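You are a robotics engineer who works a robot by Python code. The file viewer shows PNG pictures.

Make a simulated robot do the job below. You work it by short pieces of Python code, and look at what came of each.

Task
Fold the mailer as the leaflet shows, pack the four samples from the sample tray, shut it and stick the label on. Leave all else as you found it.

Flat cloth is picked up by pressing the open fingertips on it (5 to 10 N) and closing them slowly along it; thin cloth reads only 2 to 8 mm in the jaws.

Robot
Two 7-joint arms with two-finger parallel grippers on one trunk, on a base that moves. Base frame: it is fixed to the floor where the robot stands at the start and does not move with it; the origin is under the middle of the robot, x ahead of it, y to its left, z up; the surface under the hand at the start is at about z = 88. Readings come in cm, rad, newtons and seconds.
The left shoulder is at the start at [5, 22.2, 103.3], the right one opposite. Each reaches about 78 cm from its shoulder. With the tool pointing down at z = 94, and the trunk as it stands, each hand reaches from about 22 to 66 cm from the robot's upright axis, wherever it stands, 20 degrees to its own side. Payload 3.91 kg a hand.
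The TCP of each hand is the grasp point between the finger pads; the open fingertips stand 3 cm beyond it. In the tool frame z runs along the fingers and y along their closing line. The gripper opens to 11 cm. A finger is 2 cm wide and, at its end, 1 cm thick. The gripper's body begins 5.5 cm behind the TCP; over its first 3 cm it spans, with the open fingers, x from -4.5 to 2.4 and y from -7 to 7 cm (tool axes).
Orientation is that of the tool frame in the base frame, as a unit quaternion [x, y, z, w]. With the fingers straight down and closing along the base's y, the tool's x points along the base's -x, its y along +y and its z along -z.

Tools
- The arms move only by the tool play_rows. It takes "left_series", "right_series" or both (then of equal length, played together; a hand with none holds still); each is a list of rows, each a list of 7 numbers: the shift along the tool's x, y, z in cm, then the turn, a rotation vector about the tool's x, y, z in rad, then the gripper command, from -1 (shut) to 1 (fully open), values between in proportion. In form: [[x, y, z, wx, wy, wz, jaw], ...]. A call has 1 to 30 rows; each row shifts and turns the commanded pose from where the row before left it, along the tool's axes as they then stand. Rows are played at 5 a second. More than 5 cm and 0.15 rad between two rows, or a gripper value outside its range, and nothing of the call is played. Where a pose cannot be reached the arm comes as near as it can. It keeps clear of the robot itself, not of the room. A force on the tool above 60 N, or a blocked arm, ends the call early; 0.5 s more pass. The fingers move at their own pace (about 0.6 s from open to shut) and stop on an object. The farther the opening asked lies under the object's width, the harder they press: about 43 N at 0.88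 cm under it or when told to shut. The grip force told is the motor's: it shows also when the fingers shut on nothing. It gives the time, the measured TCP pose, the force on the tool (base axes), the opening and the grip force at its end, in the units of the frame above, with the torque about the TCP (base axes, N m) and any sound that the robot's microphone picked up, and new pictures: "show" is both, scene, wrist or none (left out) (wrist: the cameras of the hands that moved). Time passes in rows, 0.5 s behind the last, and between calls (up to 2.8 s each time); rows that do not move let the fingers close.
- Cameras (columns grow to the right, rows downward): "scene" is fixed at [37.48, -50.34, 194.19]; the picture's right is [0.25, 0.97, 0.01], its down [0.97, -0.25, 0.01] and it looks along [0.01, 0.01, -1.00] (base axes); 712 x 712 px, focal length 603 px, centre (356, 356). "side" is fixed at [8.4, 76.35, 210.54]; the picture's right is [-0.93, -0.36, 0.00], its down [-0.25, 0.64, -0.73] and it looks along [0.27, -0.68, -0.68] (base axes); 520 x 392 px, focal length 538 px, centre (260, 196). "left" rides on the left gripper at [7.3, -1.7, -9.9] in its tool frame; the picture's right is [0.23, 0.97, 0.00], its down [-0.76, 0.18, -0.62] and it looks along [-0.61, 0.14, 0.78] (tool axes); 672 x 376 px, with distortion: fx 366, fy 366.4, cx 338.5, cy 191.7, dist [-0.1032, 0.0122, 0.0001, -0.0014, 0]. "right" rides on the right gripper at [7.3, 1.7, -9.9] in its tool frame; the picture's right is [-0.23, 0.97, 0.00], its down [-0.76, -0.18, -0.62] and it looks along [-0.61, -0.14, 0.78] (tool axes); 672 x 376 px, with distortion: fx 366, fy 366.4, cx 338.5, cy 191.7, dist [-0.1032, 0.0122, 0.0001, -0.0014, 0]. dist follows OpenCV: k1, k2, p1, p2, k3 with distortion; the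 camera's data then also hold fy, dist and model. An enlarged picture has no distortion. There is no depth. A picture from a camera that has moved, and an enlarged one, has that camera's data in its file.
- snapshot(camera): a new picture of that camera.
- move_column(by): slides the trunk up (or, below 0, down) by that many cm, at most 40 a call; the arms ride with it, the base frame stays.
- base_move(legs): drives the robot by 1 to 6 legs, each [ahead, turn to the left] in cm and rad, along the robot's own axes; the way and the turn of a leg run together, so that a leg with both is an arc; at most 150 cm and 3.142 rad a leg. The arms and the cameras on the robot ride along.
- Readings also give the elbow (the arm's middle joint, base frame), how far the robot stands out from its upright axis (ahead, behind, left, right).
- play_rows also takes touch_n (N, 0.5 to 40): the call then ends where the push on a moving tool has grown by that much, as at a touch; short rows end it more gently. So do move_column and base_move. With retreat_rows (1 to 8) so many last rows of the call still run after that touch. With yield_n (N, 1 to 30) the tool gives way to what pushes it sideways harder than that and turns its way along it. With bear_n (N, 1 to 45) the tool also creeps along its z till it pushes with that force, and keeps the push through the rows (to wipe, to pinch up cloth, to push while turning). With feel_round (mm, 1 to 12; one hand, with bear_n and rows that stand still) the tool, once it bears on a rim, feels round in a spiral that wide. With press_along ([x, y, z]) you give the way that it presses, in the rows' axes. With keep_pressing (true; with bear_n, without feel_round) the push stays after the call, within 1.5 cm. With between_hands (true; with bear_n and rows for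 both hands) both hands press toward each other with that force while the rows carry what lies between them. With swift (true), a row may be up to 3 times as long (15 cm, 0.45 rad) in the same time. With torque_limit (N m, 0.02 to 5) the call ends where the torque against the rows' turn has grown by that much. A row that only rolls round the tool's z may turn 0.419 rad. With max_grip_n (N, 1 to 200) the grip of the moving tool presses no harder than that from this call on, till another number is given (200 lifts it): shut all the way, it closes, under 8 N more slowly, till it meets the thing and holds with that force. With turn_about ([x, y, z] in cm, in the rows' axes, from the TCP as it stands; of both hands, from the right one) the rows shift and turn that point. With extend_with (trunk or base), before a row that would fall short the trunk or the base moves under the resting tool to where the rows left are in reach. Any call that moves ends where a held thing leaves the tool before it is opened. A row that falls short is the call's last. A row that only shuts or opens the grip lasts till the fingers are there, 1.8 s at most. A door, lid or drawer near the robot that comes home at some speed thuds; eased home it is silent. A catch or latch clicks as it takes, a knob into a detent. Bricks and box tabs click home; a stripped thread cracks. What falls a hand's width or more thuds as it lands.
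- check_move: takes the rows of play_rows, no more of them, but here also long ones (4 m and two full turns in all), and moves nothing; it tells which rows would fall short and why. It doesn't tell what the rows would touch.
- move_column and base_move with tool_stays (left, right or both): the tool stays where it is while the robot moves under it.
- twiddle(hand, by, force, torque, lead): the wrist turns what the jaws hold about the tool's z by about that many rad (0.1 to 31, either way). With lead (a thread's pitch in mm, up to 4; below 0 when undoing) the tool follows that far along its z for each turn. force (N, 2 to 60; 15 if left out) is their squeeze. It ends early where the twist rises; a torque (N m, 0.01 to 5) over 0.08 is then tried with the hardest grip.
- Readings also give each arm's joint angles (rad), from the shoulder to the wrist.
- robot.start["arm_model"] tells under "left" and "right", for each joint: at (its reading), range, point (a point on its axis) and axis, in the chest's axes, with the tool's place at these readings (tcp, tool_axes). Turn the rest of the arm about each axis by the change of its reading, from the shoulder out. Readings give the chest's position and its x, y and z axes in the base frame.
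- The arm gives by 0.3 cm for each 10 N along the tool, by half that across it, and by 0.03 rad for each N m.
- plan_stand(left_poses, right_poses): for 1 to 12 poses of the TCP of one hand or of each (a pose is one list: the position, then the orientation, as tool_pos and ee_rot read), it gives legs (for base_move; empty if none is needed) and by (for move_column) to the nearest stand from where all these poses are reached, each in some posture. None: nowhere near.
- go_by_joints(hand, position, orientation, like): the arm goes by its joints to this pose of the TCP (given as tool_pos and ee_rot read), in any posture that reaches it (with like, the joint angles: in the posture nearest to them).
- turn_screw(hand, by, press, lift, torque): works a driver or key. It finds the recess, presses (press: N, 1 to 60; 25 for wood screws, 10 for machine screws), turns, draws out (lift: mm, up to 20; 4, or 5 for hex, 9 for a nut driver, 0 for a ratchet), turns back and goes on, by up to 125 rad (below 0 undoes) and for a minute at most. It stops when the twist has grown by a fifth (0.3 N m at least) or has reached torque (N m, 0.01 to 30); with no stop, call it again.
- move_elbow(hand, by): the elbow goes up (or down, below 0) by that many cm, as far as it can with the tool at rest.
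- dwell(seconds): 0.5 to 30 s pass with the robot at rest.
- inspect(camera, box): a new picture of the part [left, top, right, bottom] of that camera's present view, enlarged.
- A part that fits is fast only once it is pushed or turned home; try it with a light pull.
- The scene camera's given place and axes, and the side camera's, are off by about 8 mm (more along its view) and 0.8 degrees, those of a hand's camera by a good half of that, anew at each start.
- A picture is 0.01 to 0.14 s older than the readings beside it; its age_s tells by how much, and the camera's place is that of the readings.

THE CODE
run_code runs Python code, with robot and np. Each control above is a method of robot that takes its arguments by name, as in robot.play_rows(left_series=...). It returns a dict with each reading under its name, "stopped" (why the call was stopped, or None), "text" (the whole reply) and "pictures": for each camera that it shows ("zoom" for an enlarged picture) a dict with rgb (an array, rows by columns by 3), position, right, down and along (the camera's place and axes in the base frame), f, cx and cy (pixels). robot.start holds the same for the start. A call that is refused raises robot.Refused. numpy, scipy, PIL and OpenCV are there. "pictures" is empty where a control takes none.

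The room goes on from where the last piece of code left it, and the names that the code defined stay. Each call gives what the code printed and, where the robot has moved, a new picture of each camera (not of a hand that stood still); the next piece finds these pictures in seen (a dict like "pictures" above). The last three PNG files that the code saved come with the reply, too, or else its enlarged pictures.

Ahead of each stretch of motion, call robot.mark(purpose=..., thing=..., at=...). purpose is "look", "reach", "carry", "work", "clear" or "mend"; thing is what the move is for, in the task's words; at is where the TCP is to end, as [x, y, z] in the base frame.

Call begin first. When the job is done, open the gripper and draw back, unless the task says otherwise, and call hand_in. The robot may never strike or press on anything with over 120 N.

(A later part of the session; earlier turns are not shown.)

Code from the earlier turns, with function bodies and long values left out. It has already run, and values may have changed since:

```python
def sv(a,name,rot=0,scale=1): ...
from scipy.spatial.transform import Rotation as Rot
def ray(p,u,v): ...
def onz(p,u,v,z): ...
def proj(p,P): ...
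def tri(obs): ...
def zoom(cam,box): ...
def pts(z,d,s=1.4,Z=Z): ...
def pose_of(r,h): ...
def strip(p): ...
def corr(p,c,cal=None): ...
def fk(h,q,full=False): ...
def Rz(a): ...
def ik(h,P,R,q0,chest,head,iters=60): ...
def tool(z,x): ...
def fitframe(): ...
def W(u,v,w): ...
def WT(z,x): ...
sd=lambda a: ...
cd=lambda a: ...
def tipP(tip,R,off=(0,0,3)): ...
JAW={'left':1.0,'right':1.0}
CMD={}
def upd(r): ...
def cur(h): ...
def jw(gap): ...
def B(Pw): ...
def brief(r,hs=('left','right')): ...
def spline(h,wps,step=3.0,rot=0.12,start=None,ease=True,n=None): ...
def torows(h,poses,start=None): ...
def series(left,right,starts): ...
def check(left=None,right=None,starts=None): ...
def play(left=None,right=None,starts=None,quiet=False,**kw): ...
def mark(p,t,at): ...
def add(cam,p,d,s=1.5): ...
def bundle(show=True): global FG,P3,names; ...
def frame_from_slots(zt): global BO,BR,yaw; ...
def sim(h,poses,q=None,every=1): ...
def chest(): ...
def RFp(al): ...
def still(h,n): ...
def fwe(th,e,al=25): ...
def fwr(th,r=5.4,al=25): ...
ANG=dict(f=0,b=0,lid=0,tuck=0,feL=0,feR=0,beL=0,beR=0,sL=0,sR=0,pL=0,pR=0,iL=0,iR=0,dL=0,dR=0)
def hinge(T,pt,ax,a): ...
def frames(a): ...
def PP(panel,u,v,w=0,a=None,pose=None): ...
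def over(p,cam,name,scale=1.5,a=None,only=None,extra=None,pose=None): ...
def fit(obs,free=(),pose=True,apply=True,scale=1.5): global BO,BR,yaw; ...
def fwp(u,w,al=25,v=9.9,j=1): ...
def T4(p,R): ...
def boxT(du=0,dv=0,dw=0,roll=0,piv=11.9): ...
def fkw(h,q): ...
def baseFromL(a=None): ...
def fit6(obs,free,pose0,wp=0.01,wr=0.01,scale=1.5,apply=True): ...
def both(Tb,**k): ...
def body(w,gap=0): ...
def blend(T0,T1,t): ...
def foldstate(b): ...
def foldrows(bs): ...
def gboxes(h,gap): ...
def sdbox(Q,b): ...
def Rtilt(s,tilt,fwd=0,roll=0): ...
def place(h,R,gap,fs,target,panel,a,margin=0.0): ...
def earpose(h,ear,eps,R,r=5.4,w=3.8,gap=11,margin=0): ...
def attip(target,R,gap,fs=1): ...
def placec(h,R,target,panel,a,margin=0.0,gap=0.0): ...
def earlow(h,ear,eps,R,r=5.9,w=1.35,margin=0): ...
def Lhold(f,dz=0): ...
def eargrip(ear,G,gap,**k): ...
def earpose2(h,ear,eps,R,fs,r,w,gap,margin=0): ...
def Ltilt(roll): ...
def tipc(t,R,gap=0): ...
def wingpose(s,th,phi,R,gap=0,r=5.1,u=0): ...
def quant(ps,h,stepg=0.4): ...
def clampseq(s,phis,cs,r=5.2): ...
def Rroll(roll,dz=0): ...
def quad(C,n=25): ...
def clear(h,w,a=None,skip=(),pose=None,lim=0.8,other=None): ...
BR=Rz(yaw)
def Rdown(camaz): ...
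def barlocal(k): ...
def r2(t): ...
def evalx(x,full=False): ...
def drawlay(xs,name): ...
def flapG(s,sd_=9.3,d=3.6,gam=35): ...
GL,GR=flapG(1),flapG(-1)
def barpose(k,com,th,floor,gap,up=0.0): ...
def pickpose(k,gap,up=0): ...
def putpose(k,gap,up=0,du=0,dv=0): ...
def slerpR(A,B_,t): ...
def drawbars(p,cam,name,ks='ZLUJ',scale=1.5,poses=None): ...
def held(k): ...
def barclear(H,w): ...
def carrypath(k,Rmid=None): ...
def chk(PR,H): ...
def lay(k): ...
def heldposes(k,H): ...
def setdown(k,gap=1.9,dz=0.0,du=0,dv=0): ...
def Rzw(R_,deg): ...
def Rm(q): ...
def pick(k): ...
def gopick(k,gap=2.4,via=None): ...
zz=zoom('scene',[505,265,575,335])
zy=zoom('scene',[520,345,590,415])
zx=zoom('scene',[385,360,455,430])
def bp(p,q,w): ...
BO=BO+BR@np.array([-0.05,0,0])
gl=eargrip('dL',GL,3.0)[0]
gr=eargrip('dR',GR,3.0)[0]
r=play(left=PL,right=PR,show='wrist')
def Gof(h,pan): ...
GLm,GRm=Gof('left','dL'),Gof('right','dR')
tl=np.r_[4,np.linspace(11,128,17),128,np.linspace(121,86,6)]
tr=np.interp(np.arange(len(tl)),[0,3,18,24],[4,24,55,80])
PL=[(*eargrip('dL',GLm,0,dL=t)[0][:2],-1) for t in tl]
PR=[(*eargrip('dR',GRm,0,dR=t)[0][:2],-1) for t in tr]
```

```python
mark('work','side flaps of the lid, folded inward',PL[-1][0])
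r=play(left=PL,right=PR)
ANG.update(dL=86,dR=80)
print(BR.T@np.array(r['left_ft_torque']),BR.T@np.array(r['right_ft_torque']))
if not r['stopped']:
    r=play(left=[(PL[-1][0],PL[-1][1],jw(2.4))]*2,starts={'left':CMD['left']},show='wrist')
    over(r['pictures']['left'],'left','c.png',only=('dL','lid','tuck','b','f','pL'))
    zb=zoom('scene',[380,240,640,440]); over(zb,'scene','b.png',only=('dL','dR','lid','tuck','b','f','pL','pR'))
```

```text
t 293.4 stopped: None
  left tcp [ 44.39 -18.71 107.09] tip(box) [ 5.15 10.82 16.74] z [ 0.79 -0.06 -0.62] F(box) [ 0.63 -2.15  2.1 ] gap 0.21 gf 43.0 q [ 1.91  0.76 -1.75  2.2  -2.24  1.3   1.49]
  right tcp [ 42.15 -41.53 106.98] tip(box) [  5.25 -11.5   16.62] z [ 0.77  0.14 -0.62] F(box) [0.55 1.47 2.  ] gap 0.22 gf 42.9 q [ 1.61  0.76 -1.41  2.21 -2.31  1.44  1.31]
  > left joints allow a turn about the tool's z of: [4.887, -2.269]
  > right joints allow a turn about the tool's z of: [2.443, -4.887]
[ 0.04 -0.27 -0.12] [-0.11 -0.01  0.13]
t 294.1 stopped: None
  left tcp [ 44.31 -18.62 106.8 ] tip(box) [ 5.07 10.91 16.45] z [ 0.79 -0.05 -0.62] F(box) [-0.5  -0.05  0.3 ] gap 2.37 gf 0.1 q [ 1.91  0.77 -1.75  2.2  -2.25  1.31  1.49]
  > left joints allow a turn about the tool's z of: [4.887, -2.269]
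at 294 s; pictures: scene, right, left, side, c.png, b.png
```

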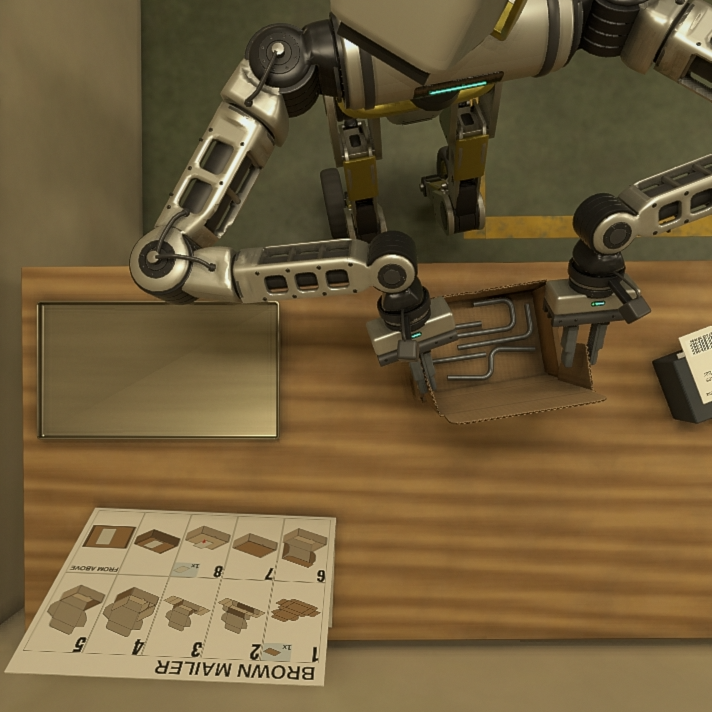

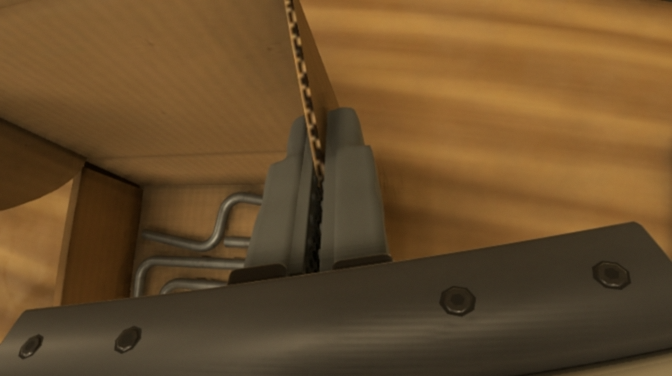

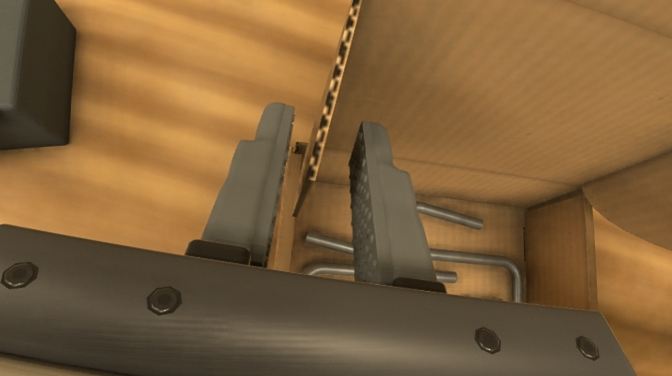

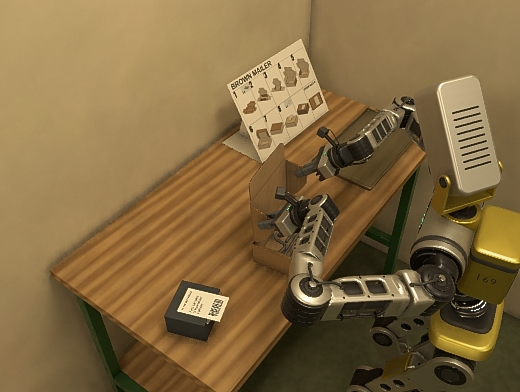

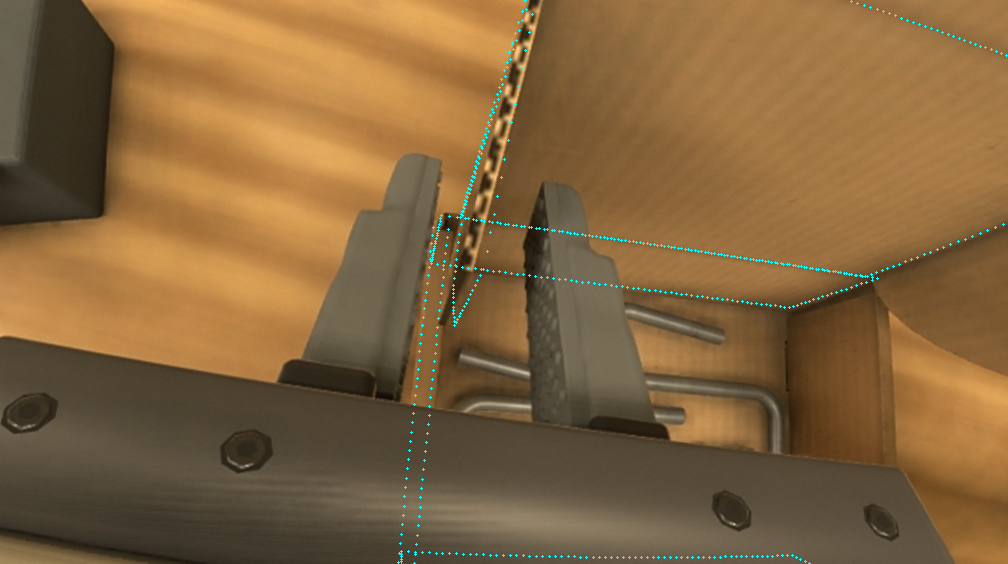

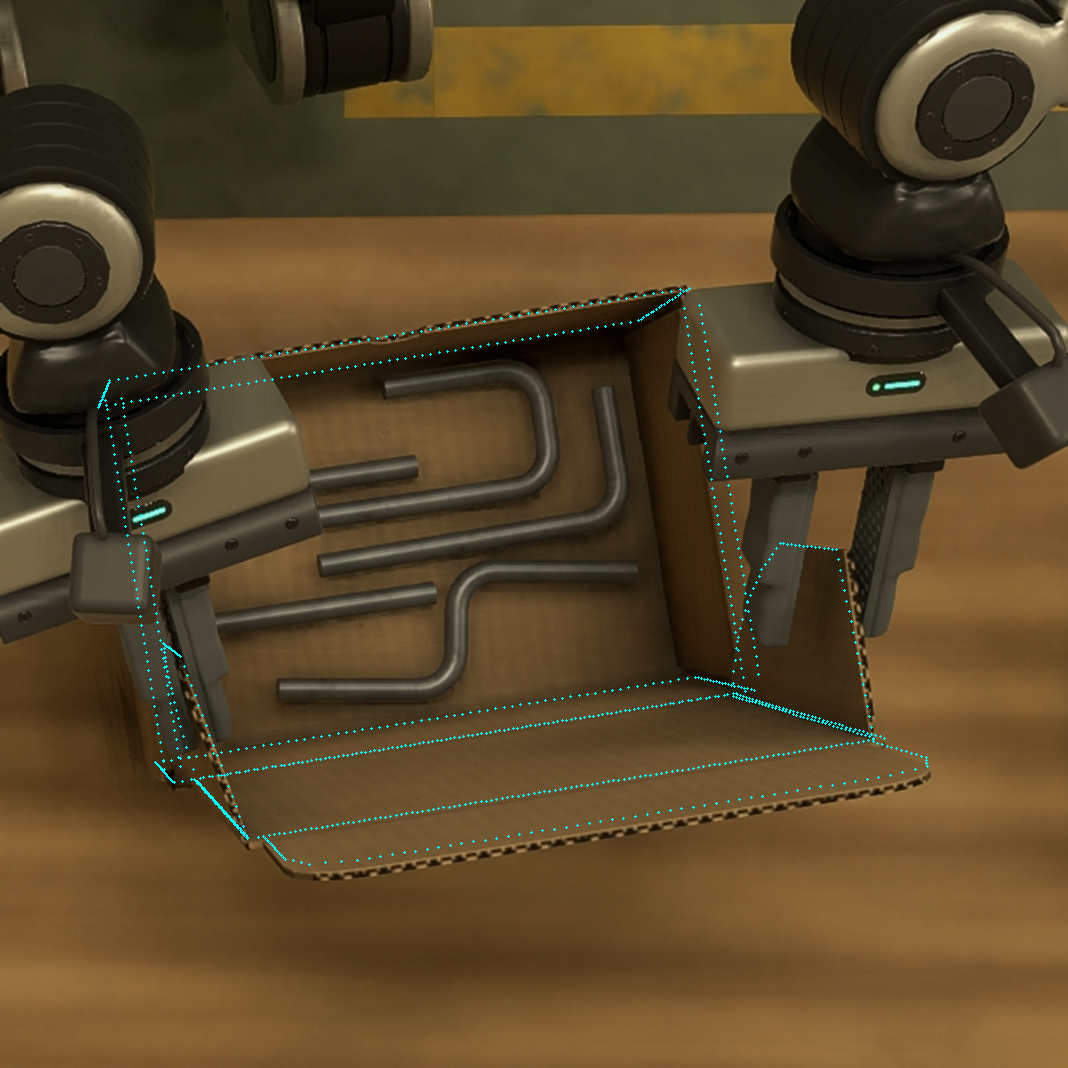

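```python
ANG.update(dL=85,lid=-1.9)
def tuckG(d=4.2,depth=1.5):
    R_=tool([0,-1,0],[-1,0,0]); return T4(np.array([29.97+d,10.25-depth+2.8,-0.11]),R_)
GT=tuckG()
for t,l in ((90,30),(96,60),(99,64),(99,68),(97,71),(97,73),(102,64)):
    w,a=eargrip('tuck',GT,0.22,tuck=t,lid=l,dL=87,dR=87,b=89); F=frames(a)
    print(t,l,'tip',(F['tuck']@np.array([36.6,0,-0.22,1]))[:3].round(2),clear('left',w,a,skip=('tuck',),lim=1.0))
gt=eargrip('tuck',GT,3.0)[0]; preT=(gt[0]-3.2*gt[1][:,2],gt[1],jw(3.0))
pl,Rl=cur('left'); g0=JAW['left']
PL=spline('left',[(pl-4.3*Rl[:,2],Rl,g0),(W(-2,18,24),slerpR(Rl,preT[1],0.35),g0),(W(5,19,26.5),slerpR(Rl,preT[1],0.8),g0),preT],step=4,rot=0.135)
print(len(PL),np.degrees(Rot.from_matrix(Rl.T@preT[1]).magnitude()))
q=sim('left',PL,every=4)
sw=[eargrip('tuck',GT,0.22,tuck=t,lid=l)[0] for t,l in zip(np.interp(np.arange(25),[0,15,24],[0,92,99]),np.interp(np.arange(25),[0,8,15,24],[-2,0,15,70]))]
sim('left',sw,q,every=3);
```

```text
90 30 tip [-5.24  0.   17.18] [('dL', 'fin-', 0.41)]
96 60 tip [-7.87  0.    8.95] [('dL', 'fin-', 0.26)]
99 64 tip [-7.63  0.    7.73] [('dL', 'tip-', 0.14)]
99 68 tip [-7.62  0.    6.65] [('feL', 'fin-', 0.59), ('sL', 'fin-', 0.27), ('pL', 'fin-', 0.24), ('iL', 'fin-', 0.3), ('dL', 'tip-', 0.14)]
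97 71 tip [-7.8   0.    5.89] [('f', 'tip+', 0.22), ('feL', 'fin-', -0.1), ('sL', 'fin-', -0.39), ('pL', 'fin-', -0.42), ('iL', 'tip-', -0.24), ('dL', 'fin-', 0.25)]
97 73 tip [-7.74  0.    5.34] [('f', 'fin+', -0.33), ('feL', 'fin-', -0.42), ('sL', 'fin-', -0.67), ('pL', 'fin-', -0.64), ('iL', 'tip-', -0.24), ('dL', 'fin-', 0.25)]
102 64 tip [-7.3   0.    7.62] [('dL', 'tip-', -0.03)]
28 157.0403455957979
0 0.0 [ 1.94  0.79 -1.73  2.26 -2.2   1.35  1.5 ] elbow [-20.3   40.22  32.92]
4 0.0 [ 2.    0.89 -1.62  2.23 -1.88  1.34  1.46] elbow [-22.88  42.36  33.44]
8 0.0 [ 1.98  1.04 -1.53  2.06 -1.46  1.33  1.36] elbow [-25.97  44.99  31.89]
12 0.0 [ 1.92  1.06 -1.49  1.81 -1.07  1.37  1.37] elbow [-26.13  45.36  30.78]
16 0.0 [ 1.81  0.99 -1.48  1.49 -0.73  1.42  1.42] elbow [-23.86  44.16  29.59]
20 0.0 [ 1.69  0.9  -1.46  1.21 -0.44  1.46  1.53] elbow [-21.43  42.57  27.66]
24 0.0 [ 1.58  0.82 -1.43  1.11 -0.22  1.38  1.66] elbow [-19.61  41.03  25.42]
27 0.0 [ 1.51  0.77 -1.41  1.09 -0.12  1.29  1.73] elbow [-18.6   39.94  24.04]
0 0.0 [ 1.51  0.74 -1.42  1.14 -0.12  1.2   1.74] elbow [-17.92  39.16  23.99]
3 0.0 [ 1.46  0.79 -1.35  1.25 -0.17  1.16  1.44] elbow [-19.03  40.34  23.08]
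6 0.0 [ 1.4   0.83 -1.27  1.34 -0.22  1.12  1.13] elbow [-20.07  41.26  21.94]
9 0.0 [ 1.31  0.88 -1.19  1.44 -0.27  1.09  0.79] elbow [-21.39  42.23  20.49]
12 0.0 [ 1.18  0.93 -1.08  1.56 -0.33  1.05  0.37] elbow [-23.25  43.29  18.63]
15 0.0 [ 1.05  0.95 -0.98  1.63 -0.38  1.03 -0.07] elbow [-24.66  43.7   16.72]
18 0.0 [ 0.86  1.03 -0.89  1.79 -0.41  0.98 -0.48] elbow [-27.93  45.    15.01]
21 0.0 [ 0.66  1.05 -0.8   1.85 -0.44  0.97 -0.92] elbow [-30.45  45.32  13.07]
24 0.0 [ 0.49  1.   -0.74  1.82 -0.51  1.   -1.37] elbow [-31.95  44.56  10.56]
at 294 s; pictures: none, as the robot has not moved
```

```python
GT=tuckG(3.9,1.5)
gt=eargrip('tuck',GT,3.0)[0]; preT=(gt[0]-3.2*gt[1][:,2],gt[1],jw(3.0))
PL=spline('left',[(pl-4.3*Rl[:,2],Rl,g0),(W(-2,18,24),slerpR(Rl,preT[1],0.35),g0),(W(5,19,26.3),slerpR(Rl,preT[1],0.8),g0),preT],step=4,rot=0.135,n=30)
PL=[(p,R_,g0) for p,R_,j in PL]
tr=np.r_[82,85,89,np.linspace(95,128,6),128,np.linspace(121,86,6)]
a0=dict(ANG); ANG['lid']=-1.2
PR=[(*eargrip('dR',GRm,0,dR=t)[0][:2],-1) for t in tr]; ANG.update(a0)
pe,Re,_=PR[-1]; PR+=[(pe,Re,jw(2.4))]*3
Rv=WT([0,0.15,-1],[1,0,0]); waitR=(W(-1,-19,21),Rv,jw(2.4))
PR+=spline('right',[(pe-4.3*Re[:,2],Re,jw(2.4)),(W(-2.5,-16,22),slerpR(Re,Rv,0.5),jw(2.4)),waitR],start=(pe,Re),n=11)
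PR=[(p,R_,-1 if i<len(tr) else jw(2.4)) for i,(p,R_,j) in enumerate(PR)]
print(len(PL),len(PR))
for i in range(30):
    a=dict(ANG,dR=tr[min(i,len(tr)-1)]); c1=clear('left',PL[i],a,other=PR[i]); c2=clear('right',PR[i],a,skip=('dR',) if i<len(tr) else ())
    if c1 or c2: print(i,c1,c2)
sim('right',PR,every=5); check(left=PL,right=PR,starts={'right':CMD['right']})
```

```text
30 30
0 0.0 [ 1.61  0.73 -1.41  2.2  -2.31  1.49  1.35] elbow [-15.69 -42.12  26.33]
5 0.0 [ 1.65  0.38 -1.47  1.98 -2.34  1.94  1.73] elbow [-11.13 -32.81  27.45]
10 0.0 [ 1.85  0.22 -1.7   1.79 -2.11  1.92  1.99] elbow [-11.18 -28.36  33.01]
15 0.0 [ 1.87  0.68 -1.69  2.18 -2.24  1.42  1.55] elbow [-15.77 -40.88  31.97]
20 0.0 [ 1.93  0.7  -1.63  2.27 -2.15  1.49  1.58] elbow [-16.6  -41.34  33.5 ]
25 0.0 [ 1.96  0.85 -1.5   2.02 -1.48  1.55  1.2 ] elbow [-19.54 -44.88  33.16]
29 0.0 [ 1.9   0.8  -1.52  1.71 -1.22  1.69  0.99] elbow [-18.14 -43.78  32.21]
30 rows; every row is in reach
at 294 s; pictures: scene, side
```

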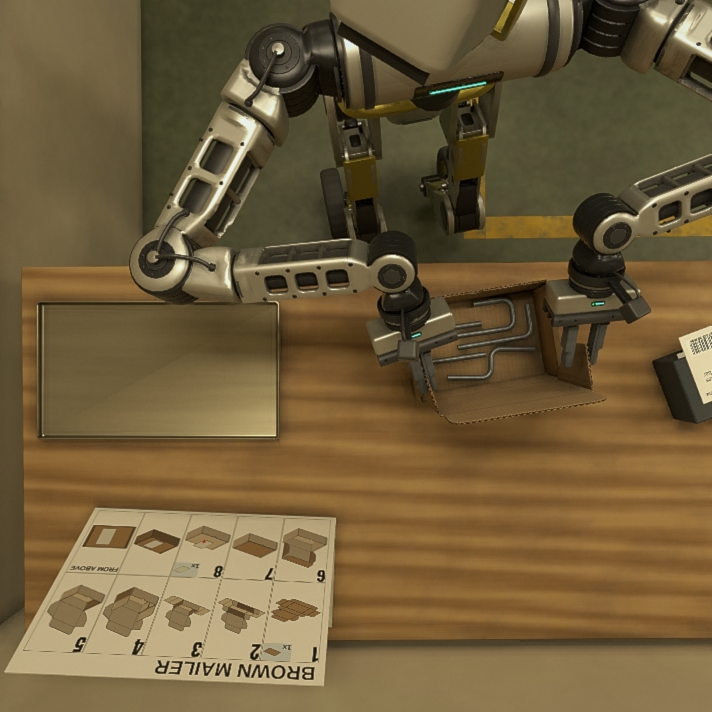

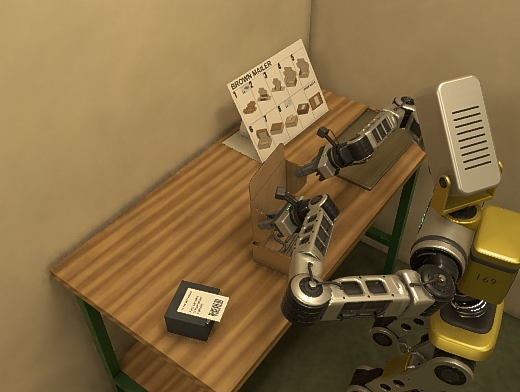

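```python
mark('work','right side flap of the lid; left hand to the tuck',preT[0])
r=play(left=PL,right=PR,starts={'right':CMD['right']},show='wrist')
ANG.update(dR=85)
pL_,pR_=r['pictures']['left'],r['pictures']['right']
over(pL_,'left','c.png',only=('dL','dR','lid','tuck','b','f','pL'))
over(pR_,'right','a.png',only=('dL','dR','lid','tuck','b','f','pR'))
zb=zoom('scene',[380,240,640,440]); over(zb,'scene','b.png',only=('dL','dR','lid','tuck','b','f','pL','pR'))
```

```text
t 300.6 stopped: None
  left tcp [ 51.55 -15.86 114.6 ] tip(box) [ 9.62 11.57 26.1 ] z [-0. -1. -0.] F(box) [-0.59 -1.07 -0.2 ] gap 2.37 gf 0.1 q [ 1.53  0.77 -1.43  1.09 -0.1   1.29  1.74]
  right tcp [ 37.53 -48.29 109.61] tip(box) [ -0.95 -18.67  18.15] z [ 0.    0.16 -0.99] F(box) [ 0.99  0.1  -0.2 ] gap 2.42 gf 0.1 q [ 1.97  0.8  -1.61  1.7  -1.17  1.65  0.97]
  > left joints allow a turn about the tool's z of: [5.061, -1.396]
  > right joints allow a turn about the tool's z of: [2.094, -4.014]
at 301 s; pictures: scene, right, left, side, c.png, a.png, b.png
```

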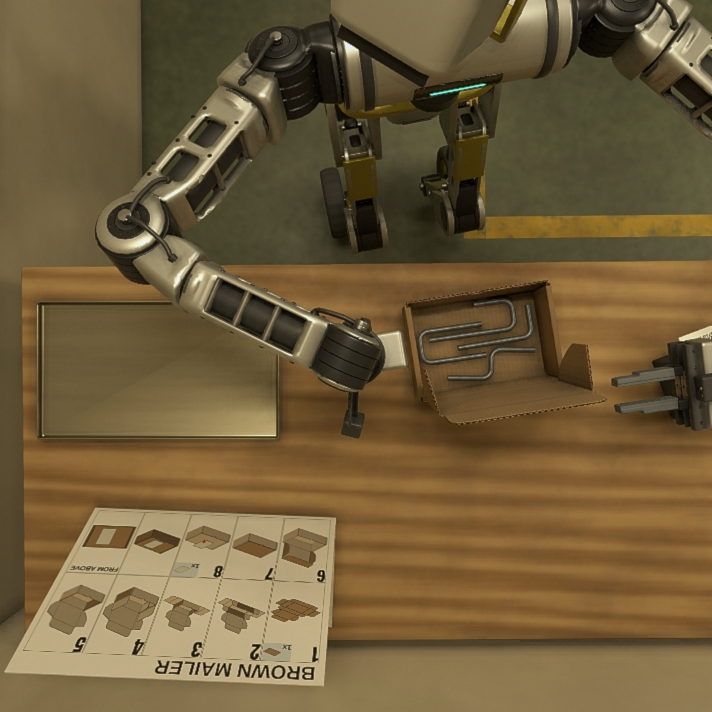

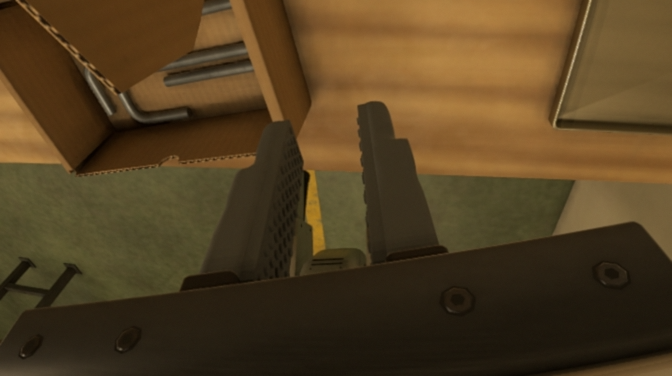

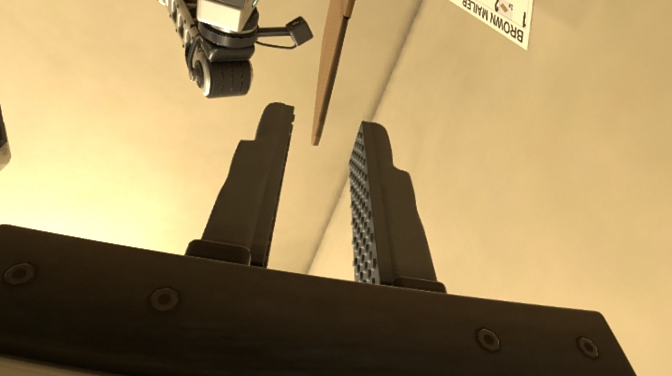

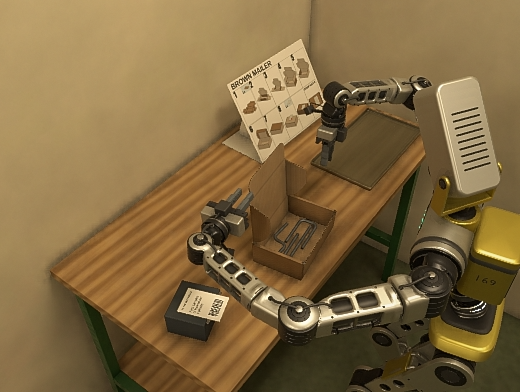

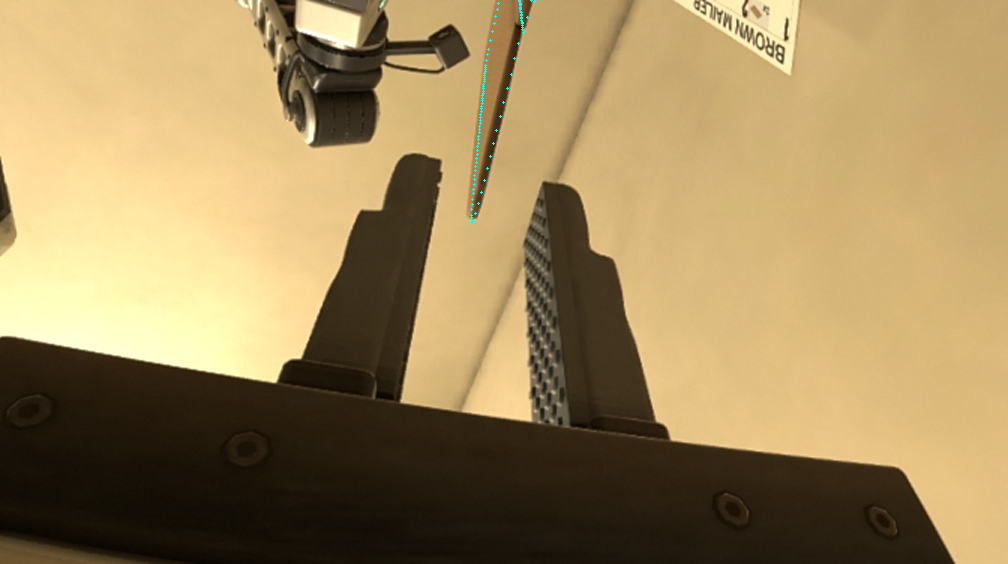

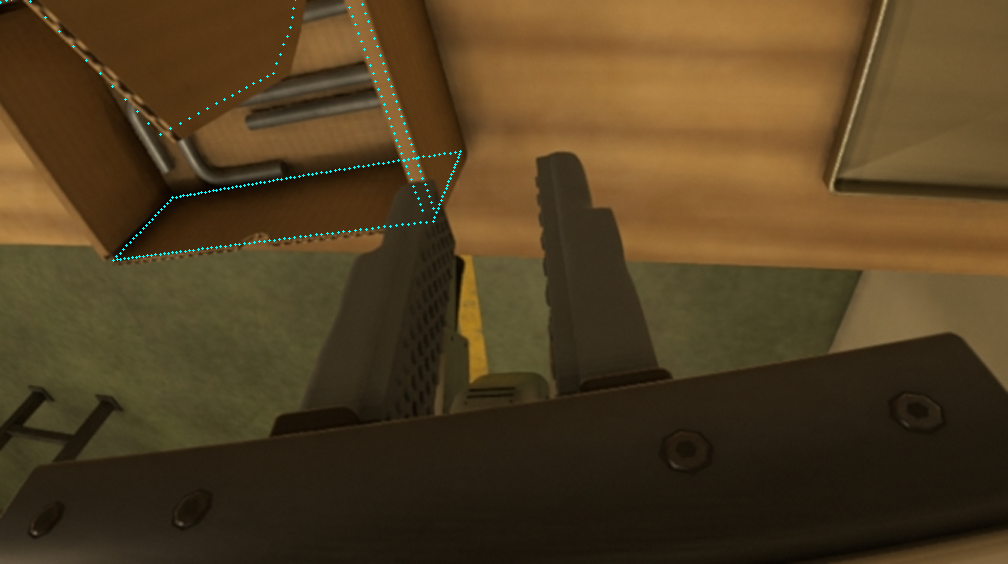

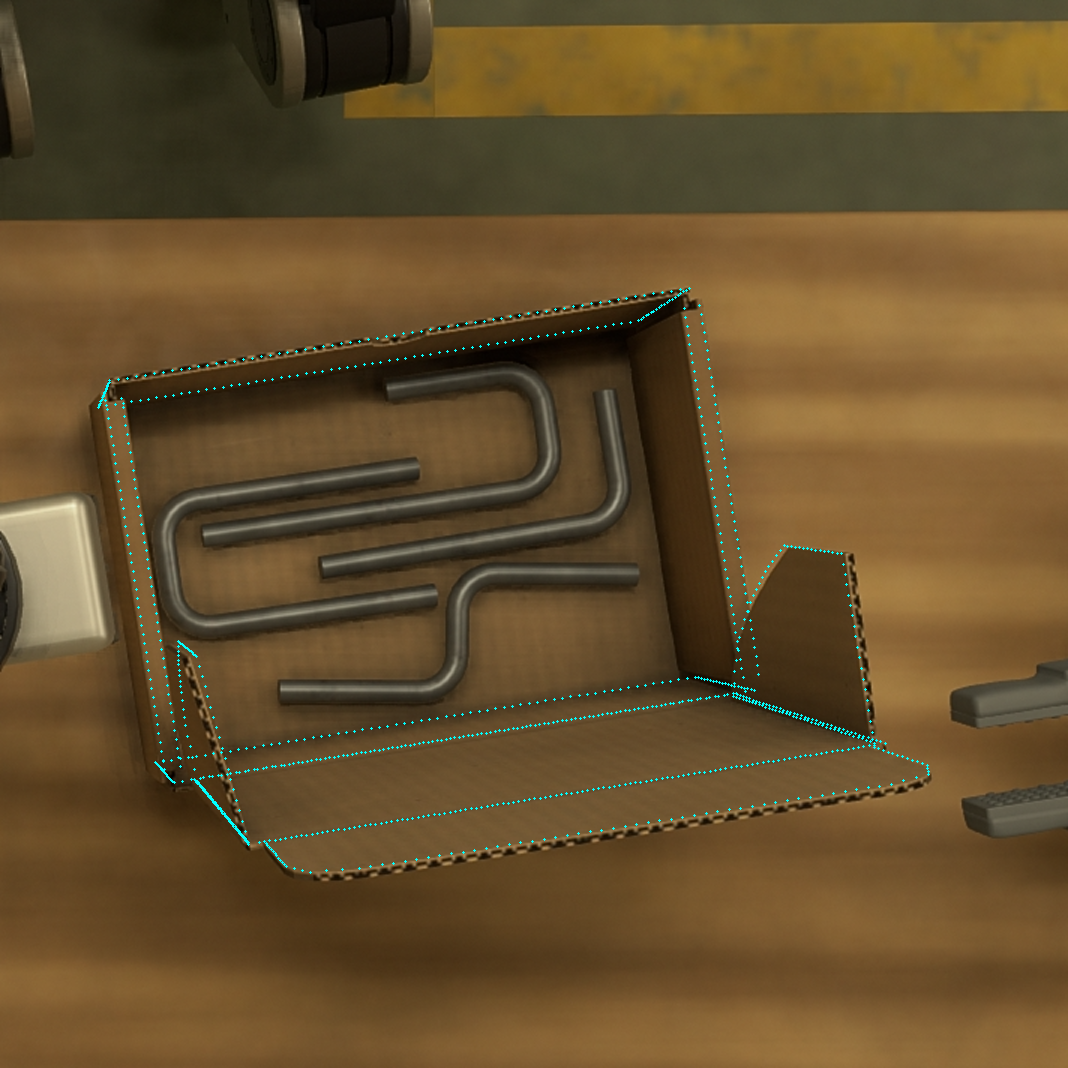

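```python
BO=BO+BR@np.array([0.08,-0.04,0]); ANG.update(dR=82.5)
gt=eargrip('tuck',GT,3.0)[0]
mark('reach','tuck flap of the lid',gt[0])
PL=[(p,R_,JAW['left']) for p,R_,j in spline('left',[gt],n=3)]+[(gt[0],gt[1],JAW['left'])]+[(gt[0],gt[1],-1)]*2
r=play(left=PL,show='wrist')
print(B(cur('left')[0]),B(gt[0]))
over(r['pictures']['left'],'left','c.png',only=('dL','dR','lid','tuck'))
zy=zoom('scene',[560,350,640,430]); over(zy,'scene','b.png',only=('dL','lid','tuck'))
```

```text
t 302.3 stopped: None
  left tcp [ 51.08 -18.94 114.65] tip(box) [ 9.38  8.5  26.16] z [-0. -1.  0.] F(box) [ 0.11 -1.09 -0.2 ] gap 0.17 gf 43.1 q [ 1.52  0.74 -1.43  1.15 -0.11  1.2   1.73]
  > left joints allow a turn about the tool's z of: [5.236, -1.571]
[ 9.4  11.5  26.15] [ 9.49 11.55 25.99]
at 302 s; pictures: scene, left, side, c.png, b.png
```

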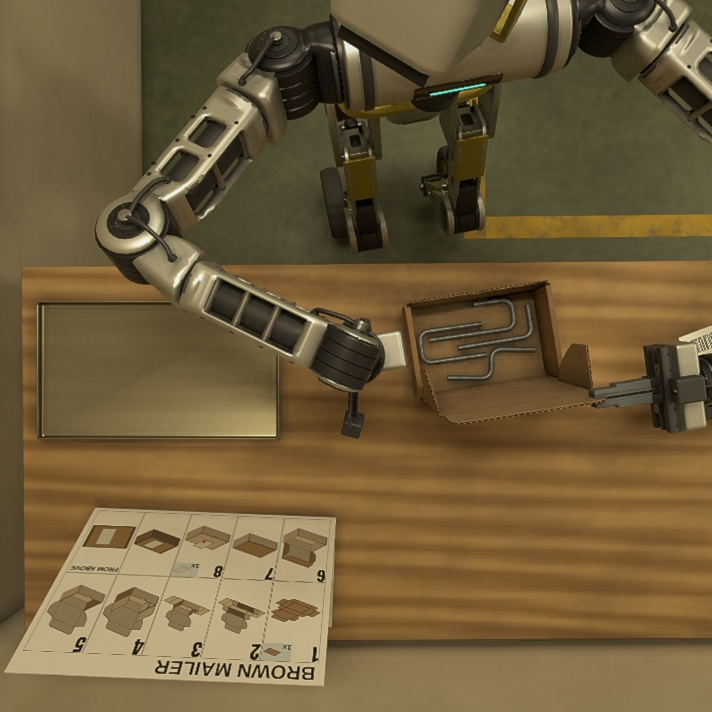

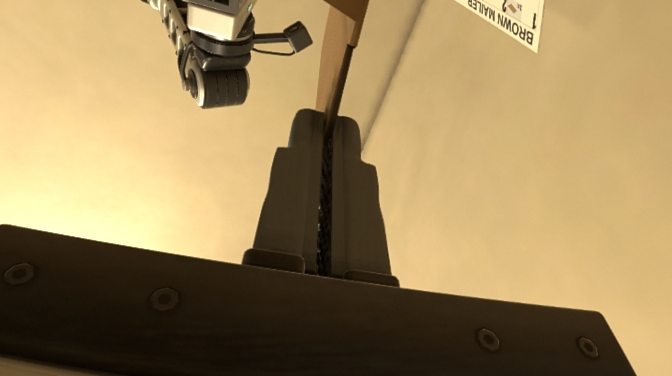

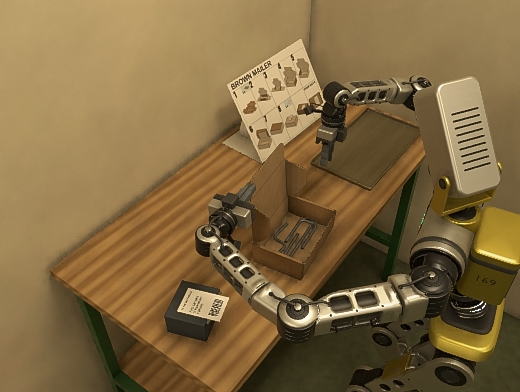

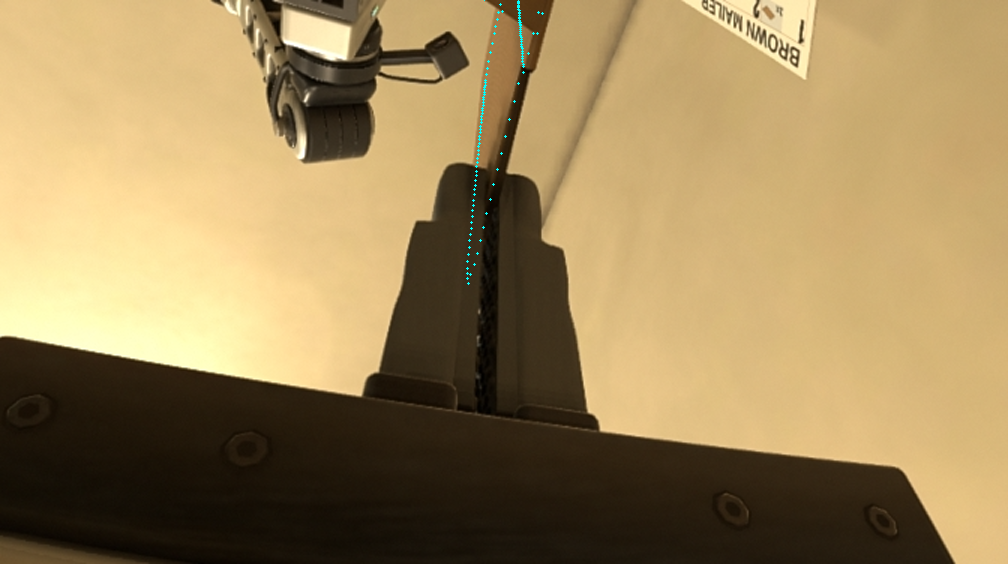

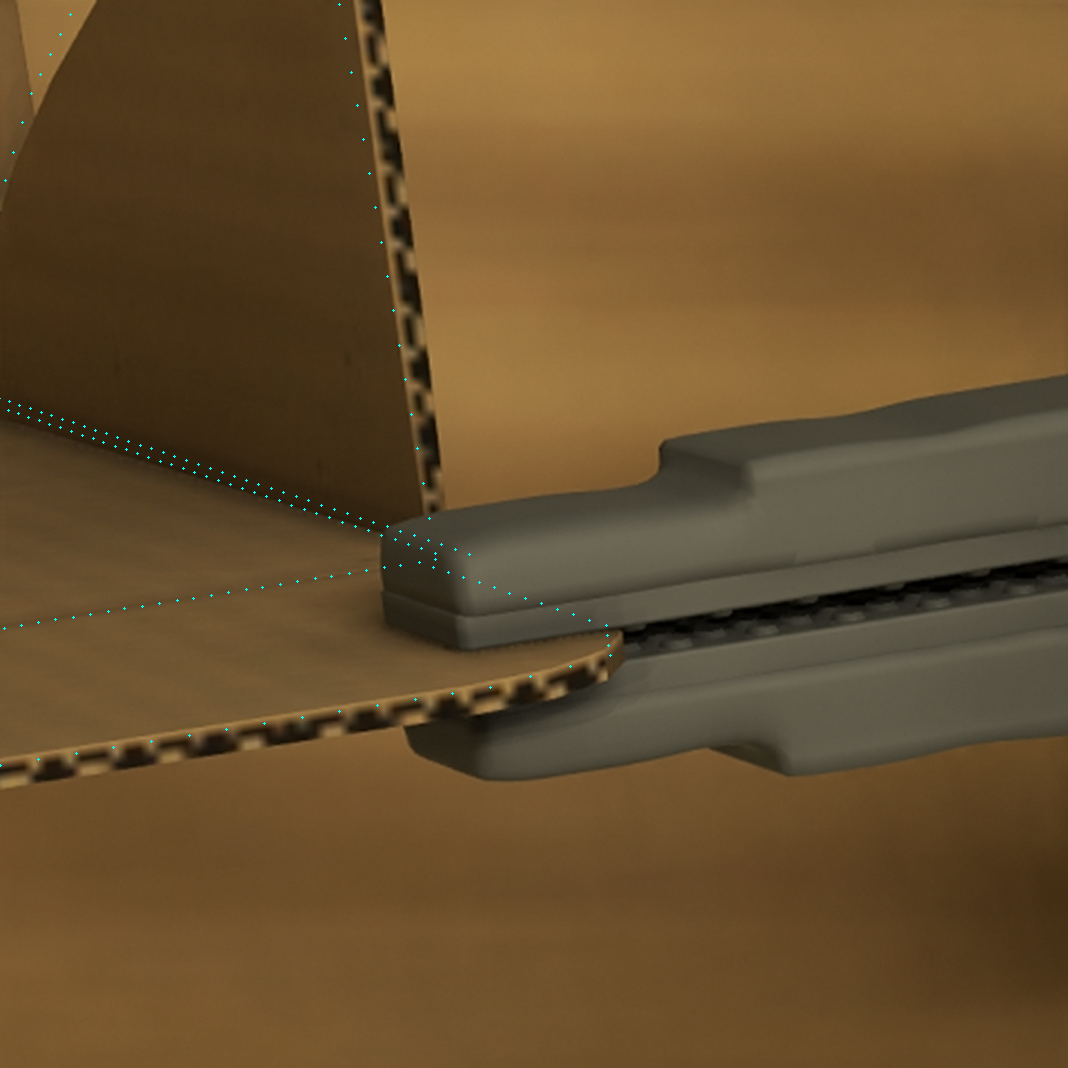

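```python
ANG['lid']=-2.1
GTm=Gof('left','tuck'); print(GTm[:3,3],Rot.from_matrix(GT[:3,:3].T@GTm[:3,:3]).as_rotvec())
def tk(t,lam,b=None):
    b=ANG['b'] if b is None else b; w,a=eargrip('tuck',GTm,0,tuck=t,lid=lam+90-b,b=b); return (w[0],w[1],-1),a
lam0=ANG['lid']+ANG['b']-90; n=19; i_=np.arange(1,n+1)
ts=np.interp(i_,[0,1,11,14,19],[0,3,78,93,96]); ls=np.interp(i_,[0,10,14,19],[lam0,lam0,3,26])
S=[tk(t,l) for t,l in zip(ts,ls)]; PL=[s[0] for s in S]
print(np.diff(np.r_[lam0,ts+ls]).max(),[ (i,c_) for i,s in enumerate(S) for c_ in [clear('left',(s[0][0],s[0][1],jw(0.2)),s[1],skip=('tuck',),lim=0.3)] if c_])
print([ (i,c_) for i,s in enumerate(S) for c_ in [clear('right',(*cur('right'),JAW['right']),s[1],lim=1.0)] if c_])
mark('work','tuck flap folded in, lid swung down',PL[-1][0])
r=play(left=PL,show='wrist'); ANG.update(S[-1][1]); print(BR.T@np.array(r['left_ft_torque']))
over(r['pictures']['left'],'left','c.png',only=('dL','dR','lid','tuck','pL','f'))
over(robot.snapshot(camera='right')['pictures']['right'],'right','a.png',only=('dL','dR','lid','tuck','b','f','pR'))
zb=zoom('scene',[380,240,640,440]); over(zb,'scene','b.png',only=('dL','dR','lid','tuck','b','f','pL','pR'))
```

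```text
[34.02 11.5   0.06] [ 0.   -0.    0.01]
9.375 [(13, [('dL', 'fin-', 0.11)]), (14, [('dL', 'fin-', 0.1)]), (15, [('dL', 'fin-', 0.09)]), (16, [('dL', 'fin-', 0.08)]), (17, [('dL', 'fin-', 0.06)]), (18, [('dL', 'fin-', 0.05)])]
[]
Traceback (most recent call last):
  File "code131", line 11, in <module>
    r=play(left=PL,show='wrist'); ANG.update(S[-1][1]); print(BR.T@np.array(r['left_ft_torque']))
  File "code10", line 53, in play
    r=upd(robot.play_rows(**{h+'_series':v[i:i+m] for h,v in rows.items()},**kw))
          ~~~~~~~~~~~~~~~^^^^^^^^^^^^^^^^^^^^^^^^^^^^^^^^^^^^^^^^^^^^^^^^^^^^^^^
Refused: row 11 steps farther than a row can; nothing moved
at 302 s; pictures: scene, side
```

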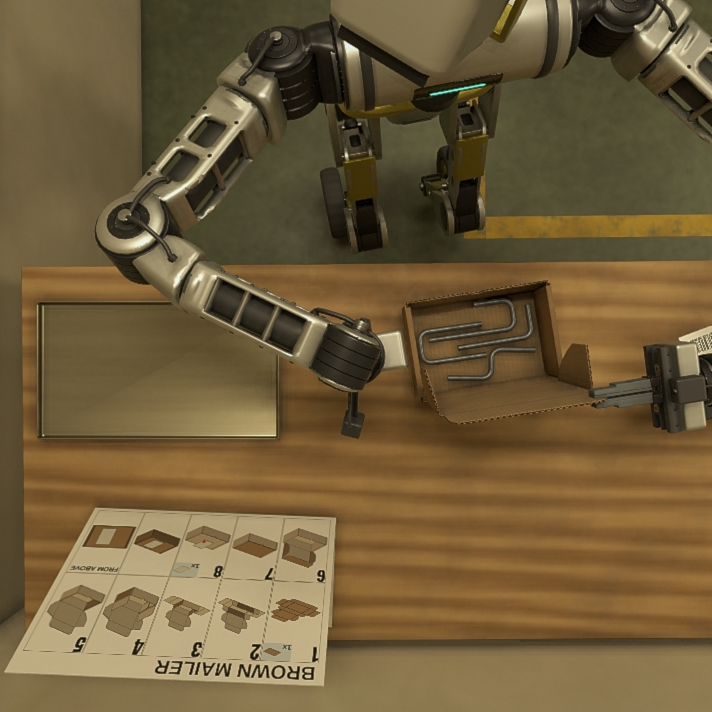

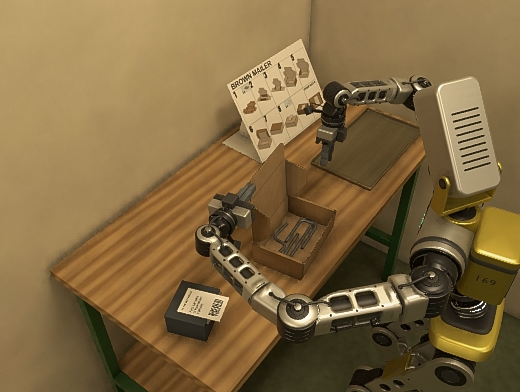

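```python
ANG['lid']=-1.6
GTm=Gof('left','tuck'); print(GTm[:3,3])
lam0=ANG['lid']+ANG['b']-90; n=19
al=np.interp(np.arange(1,n+1),[0,1,2,16,19],[lam0,lam0+3,lam0+9,110,122]); ls=np.interp(al,[lam0,65,95,122],[lam0,lam0,3,26]); ts=al-ls
S=[tk(t,l) for t,l in zip(ts,ls)]; PL=[s[0] for s in S]
print(np.diff(np.r_[lam0,ts+ls]).max(),ts.round(0),[ (i,c_) for i,s in enumerate(S) for c_ in [clear('left',(s[0][0],s[0][1],jw(0.2)),s[1],skip=('tuck',),lim=0.3)] if c_])
mark('work','tuck flap folded in, lid swung down',PL[-1][0])
r=play(left=PL,show='wrist'); ANG.update(S[-1][1]); print(BR.T@np.array(r['left_ft_torque']))
over(r['pictures']['left'],'left','c.png',only=('dL','dR','lid','tuck','pL','f'))
over(robot.snapshot(camera='right')['pictures']['right'],'right','a.png',only=('dL','dR','lid','tuck','b','f','pR'))
zb=zoom('scene',[380,240,640,440]); over(zb,'scene','b.png',only=('dL','dR','lid','tuck','b','f','pL','pR'))
```

```text
[34.02 11.5  -0.11]
7.5 [ 3.  9. 16. 24. 32. 39. 46. 54. 62. 69. 75. 80. 86. 92. 93. 94. 95. 95. 96.] [(14, [('dL', 'fin-', 0.16)]), (15, [('dL', 'fin-', 0.13)]), (16, [('dL', 'fin-', 0.12)]), (17, [('dL', 'fin-', 0.11)]), (18, [('dL', 'fin-', 0.1)])]
t 306.5 stopped: None
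  left tcp [ 39.65 -17.67 106.86] tip(box) [-2.09  8.57 18.36] z [ 0. -1.  0.] F(box) [-0.25 -2.44  3.5 ] gap 0.17 gf 43.0 q [ 0.9   1.   -0.9   1.75 -0.41  0.99 -0.4 ]
  > left joints allow a turn about the tool's z of: [3.142, -4.189]
[-0.05  0.02 -0.03]
at 307 s; pictures: scene, left, side, c.png, a.png, b.png
```

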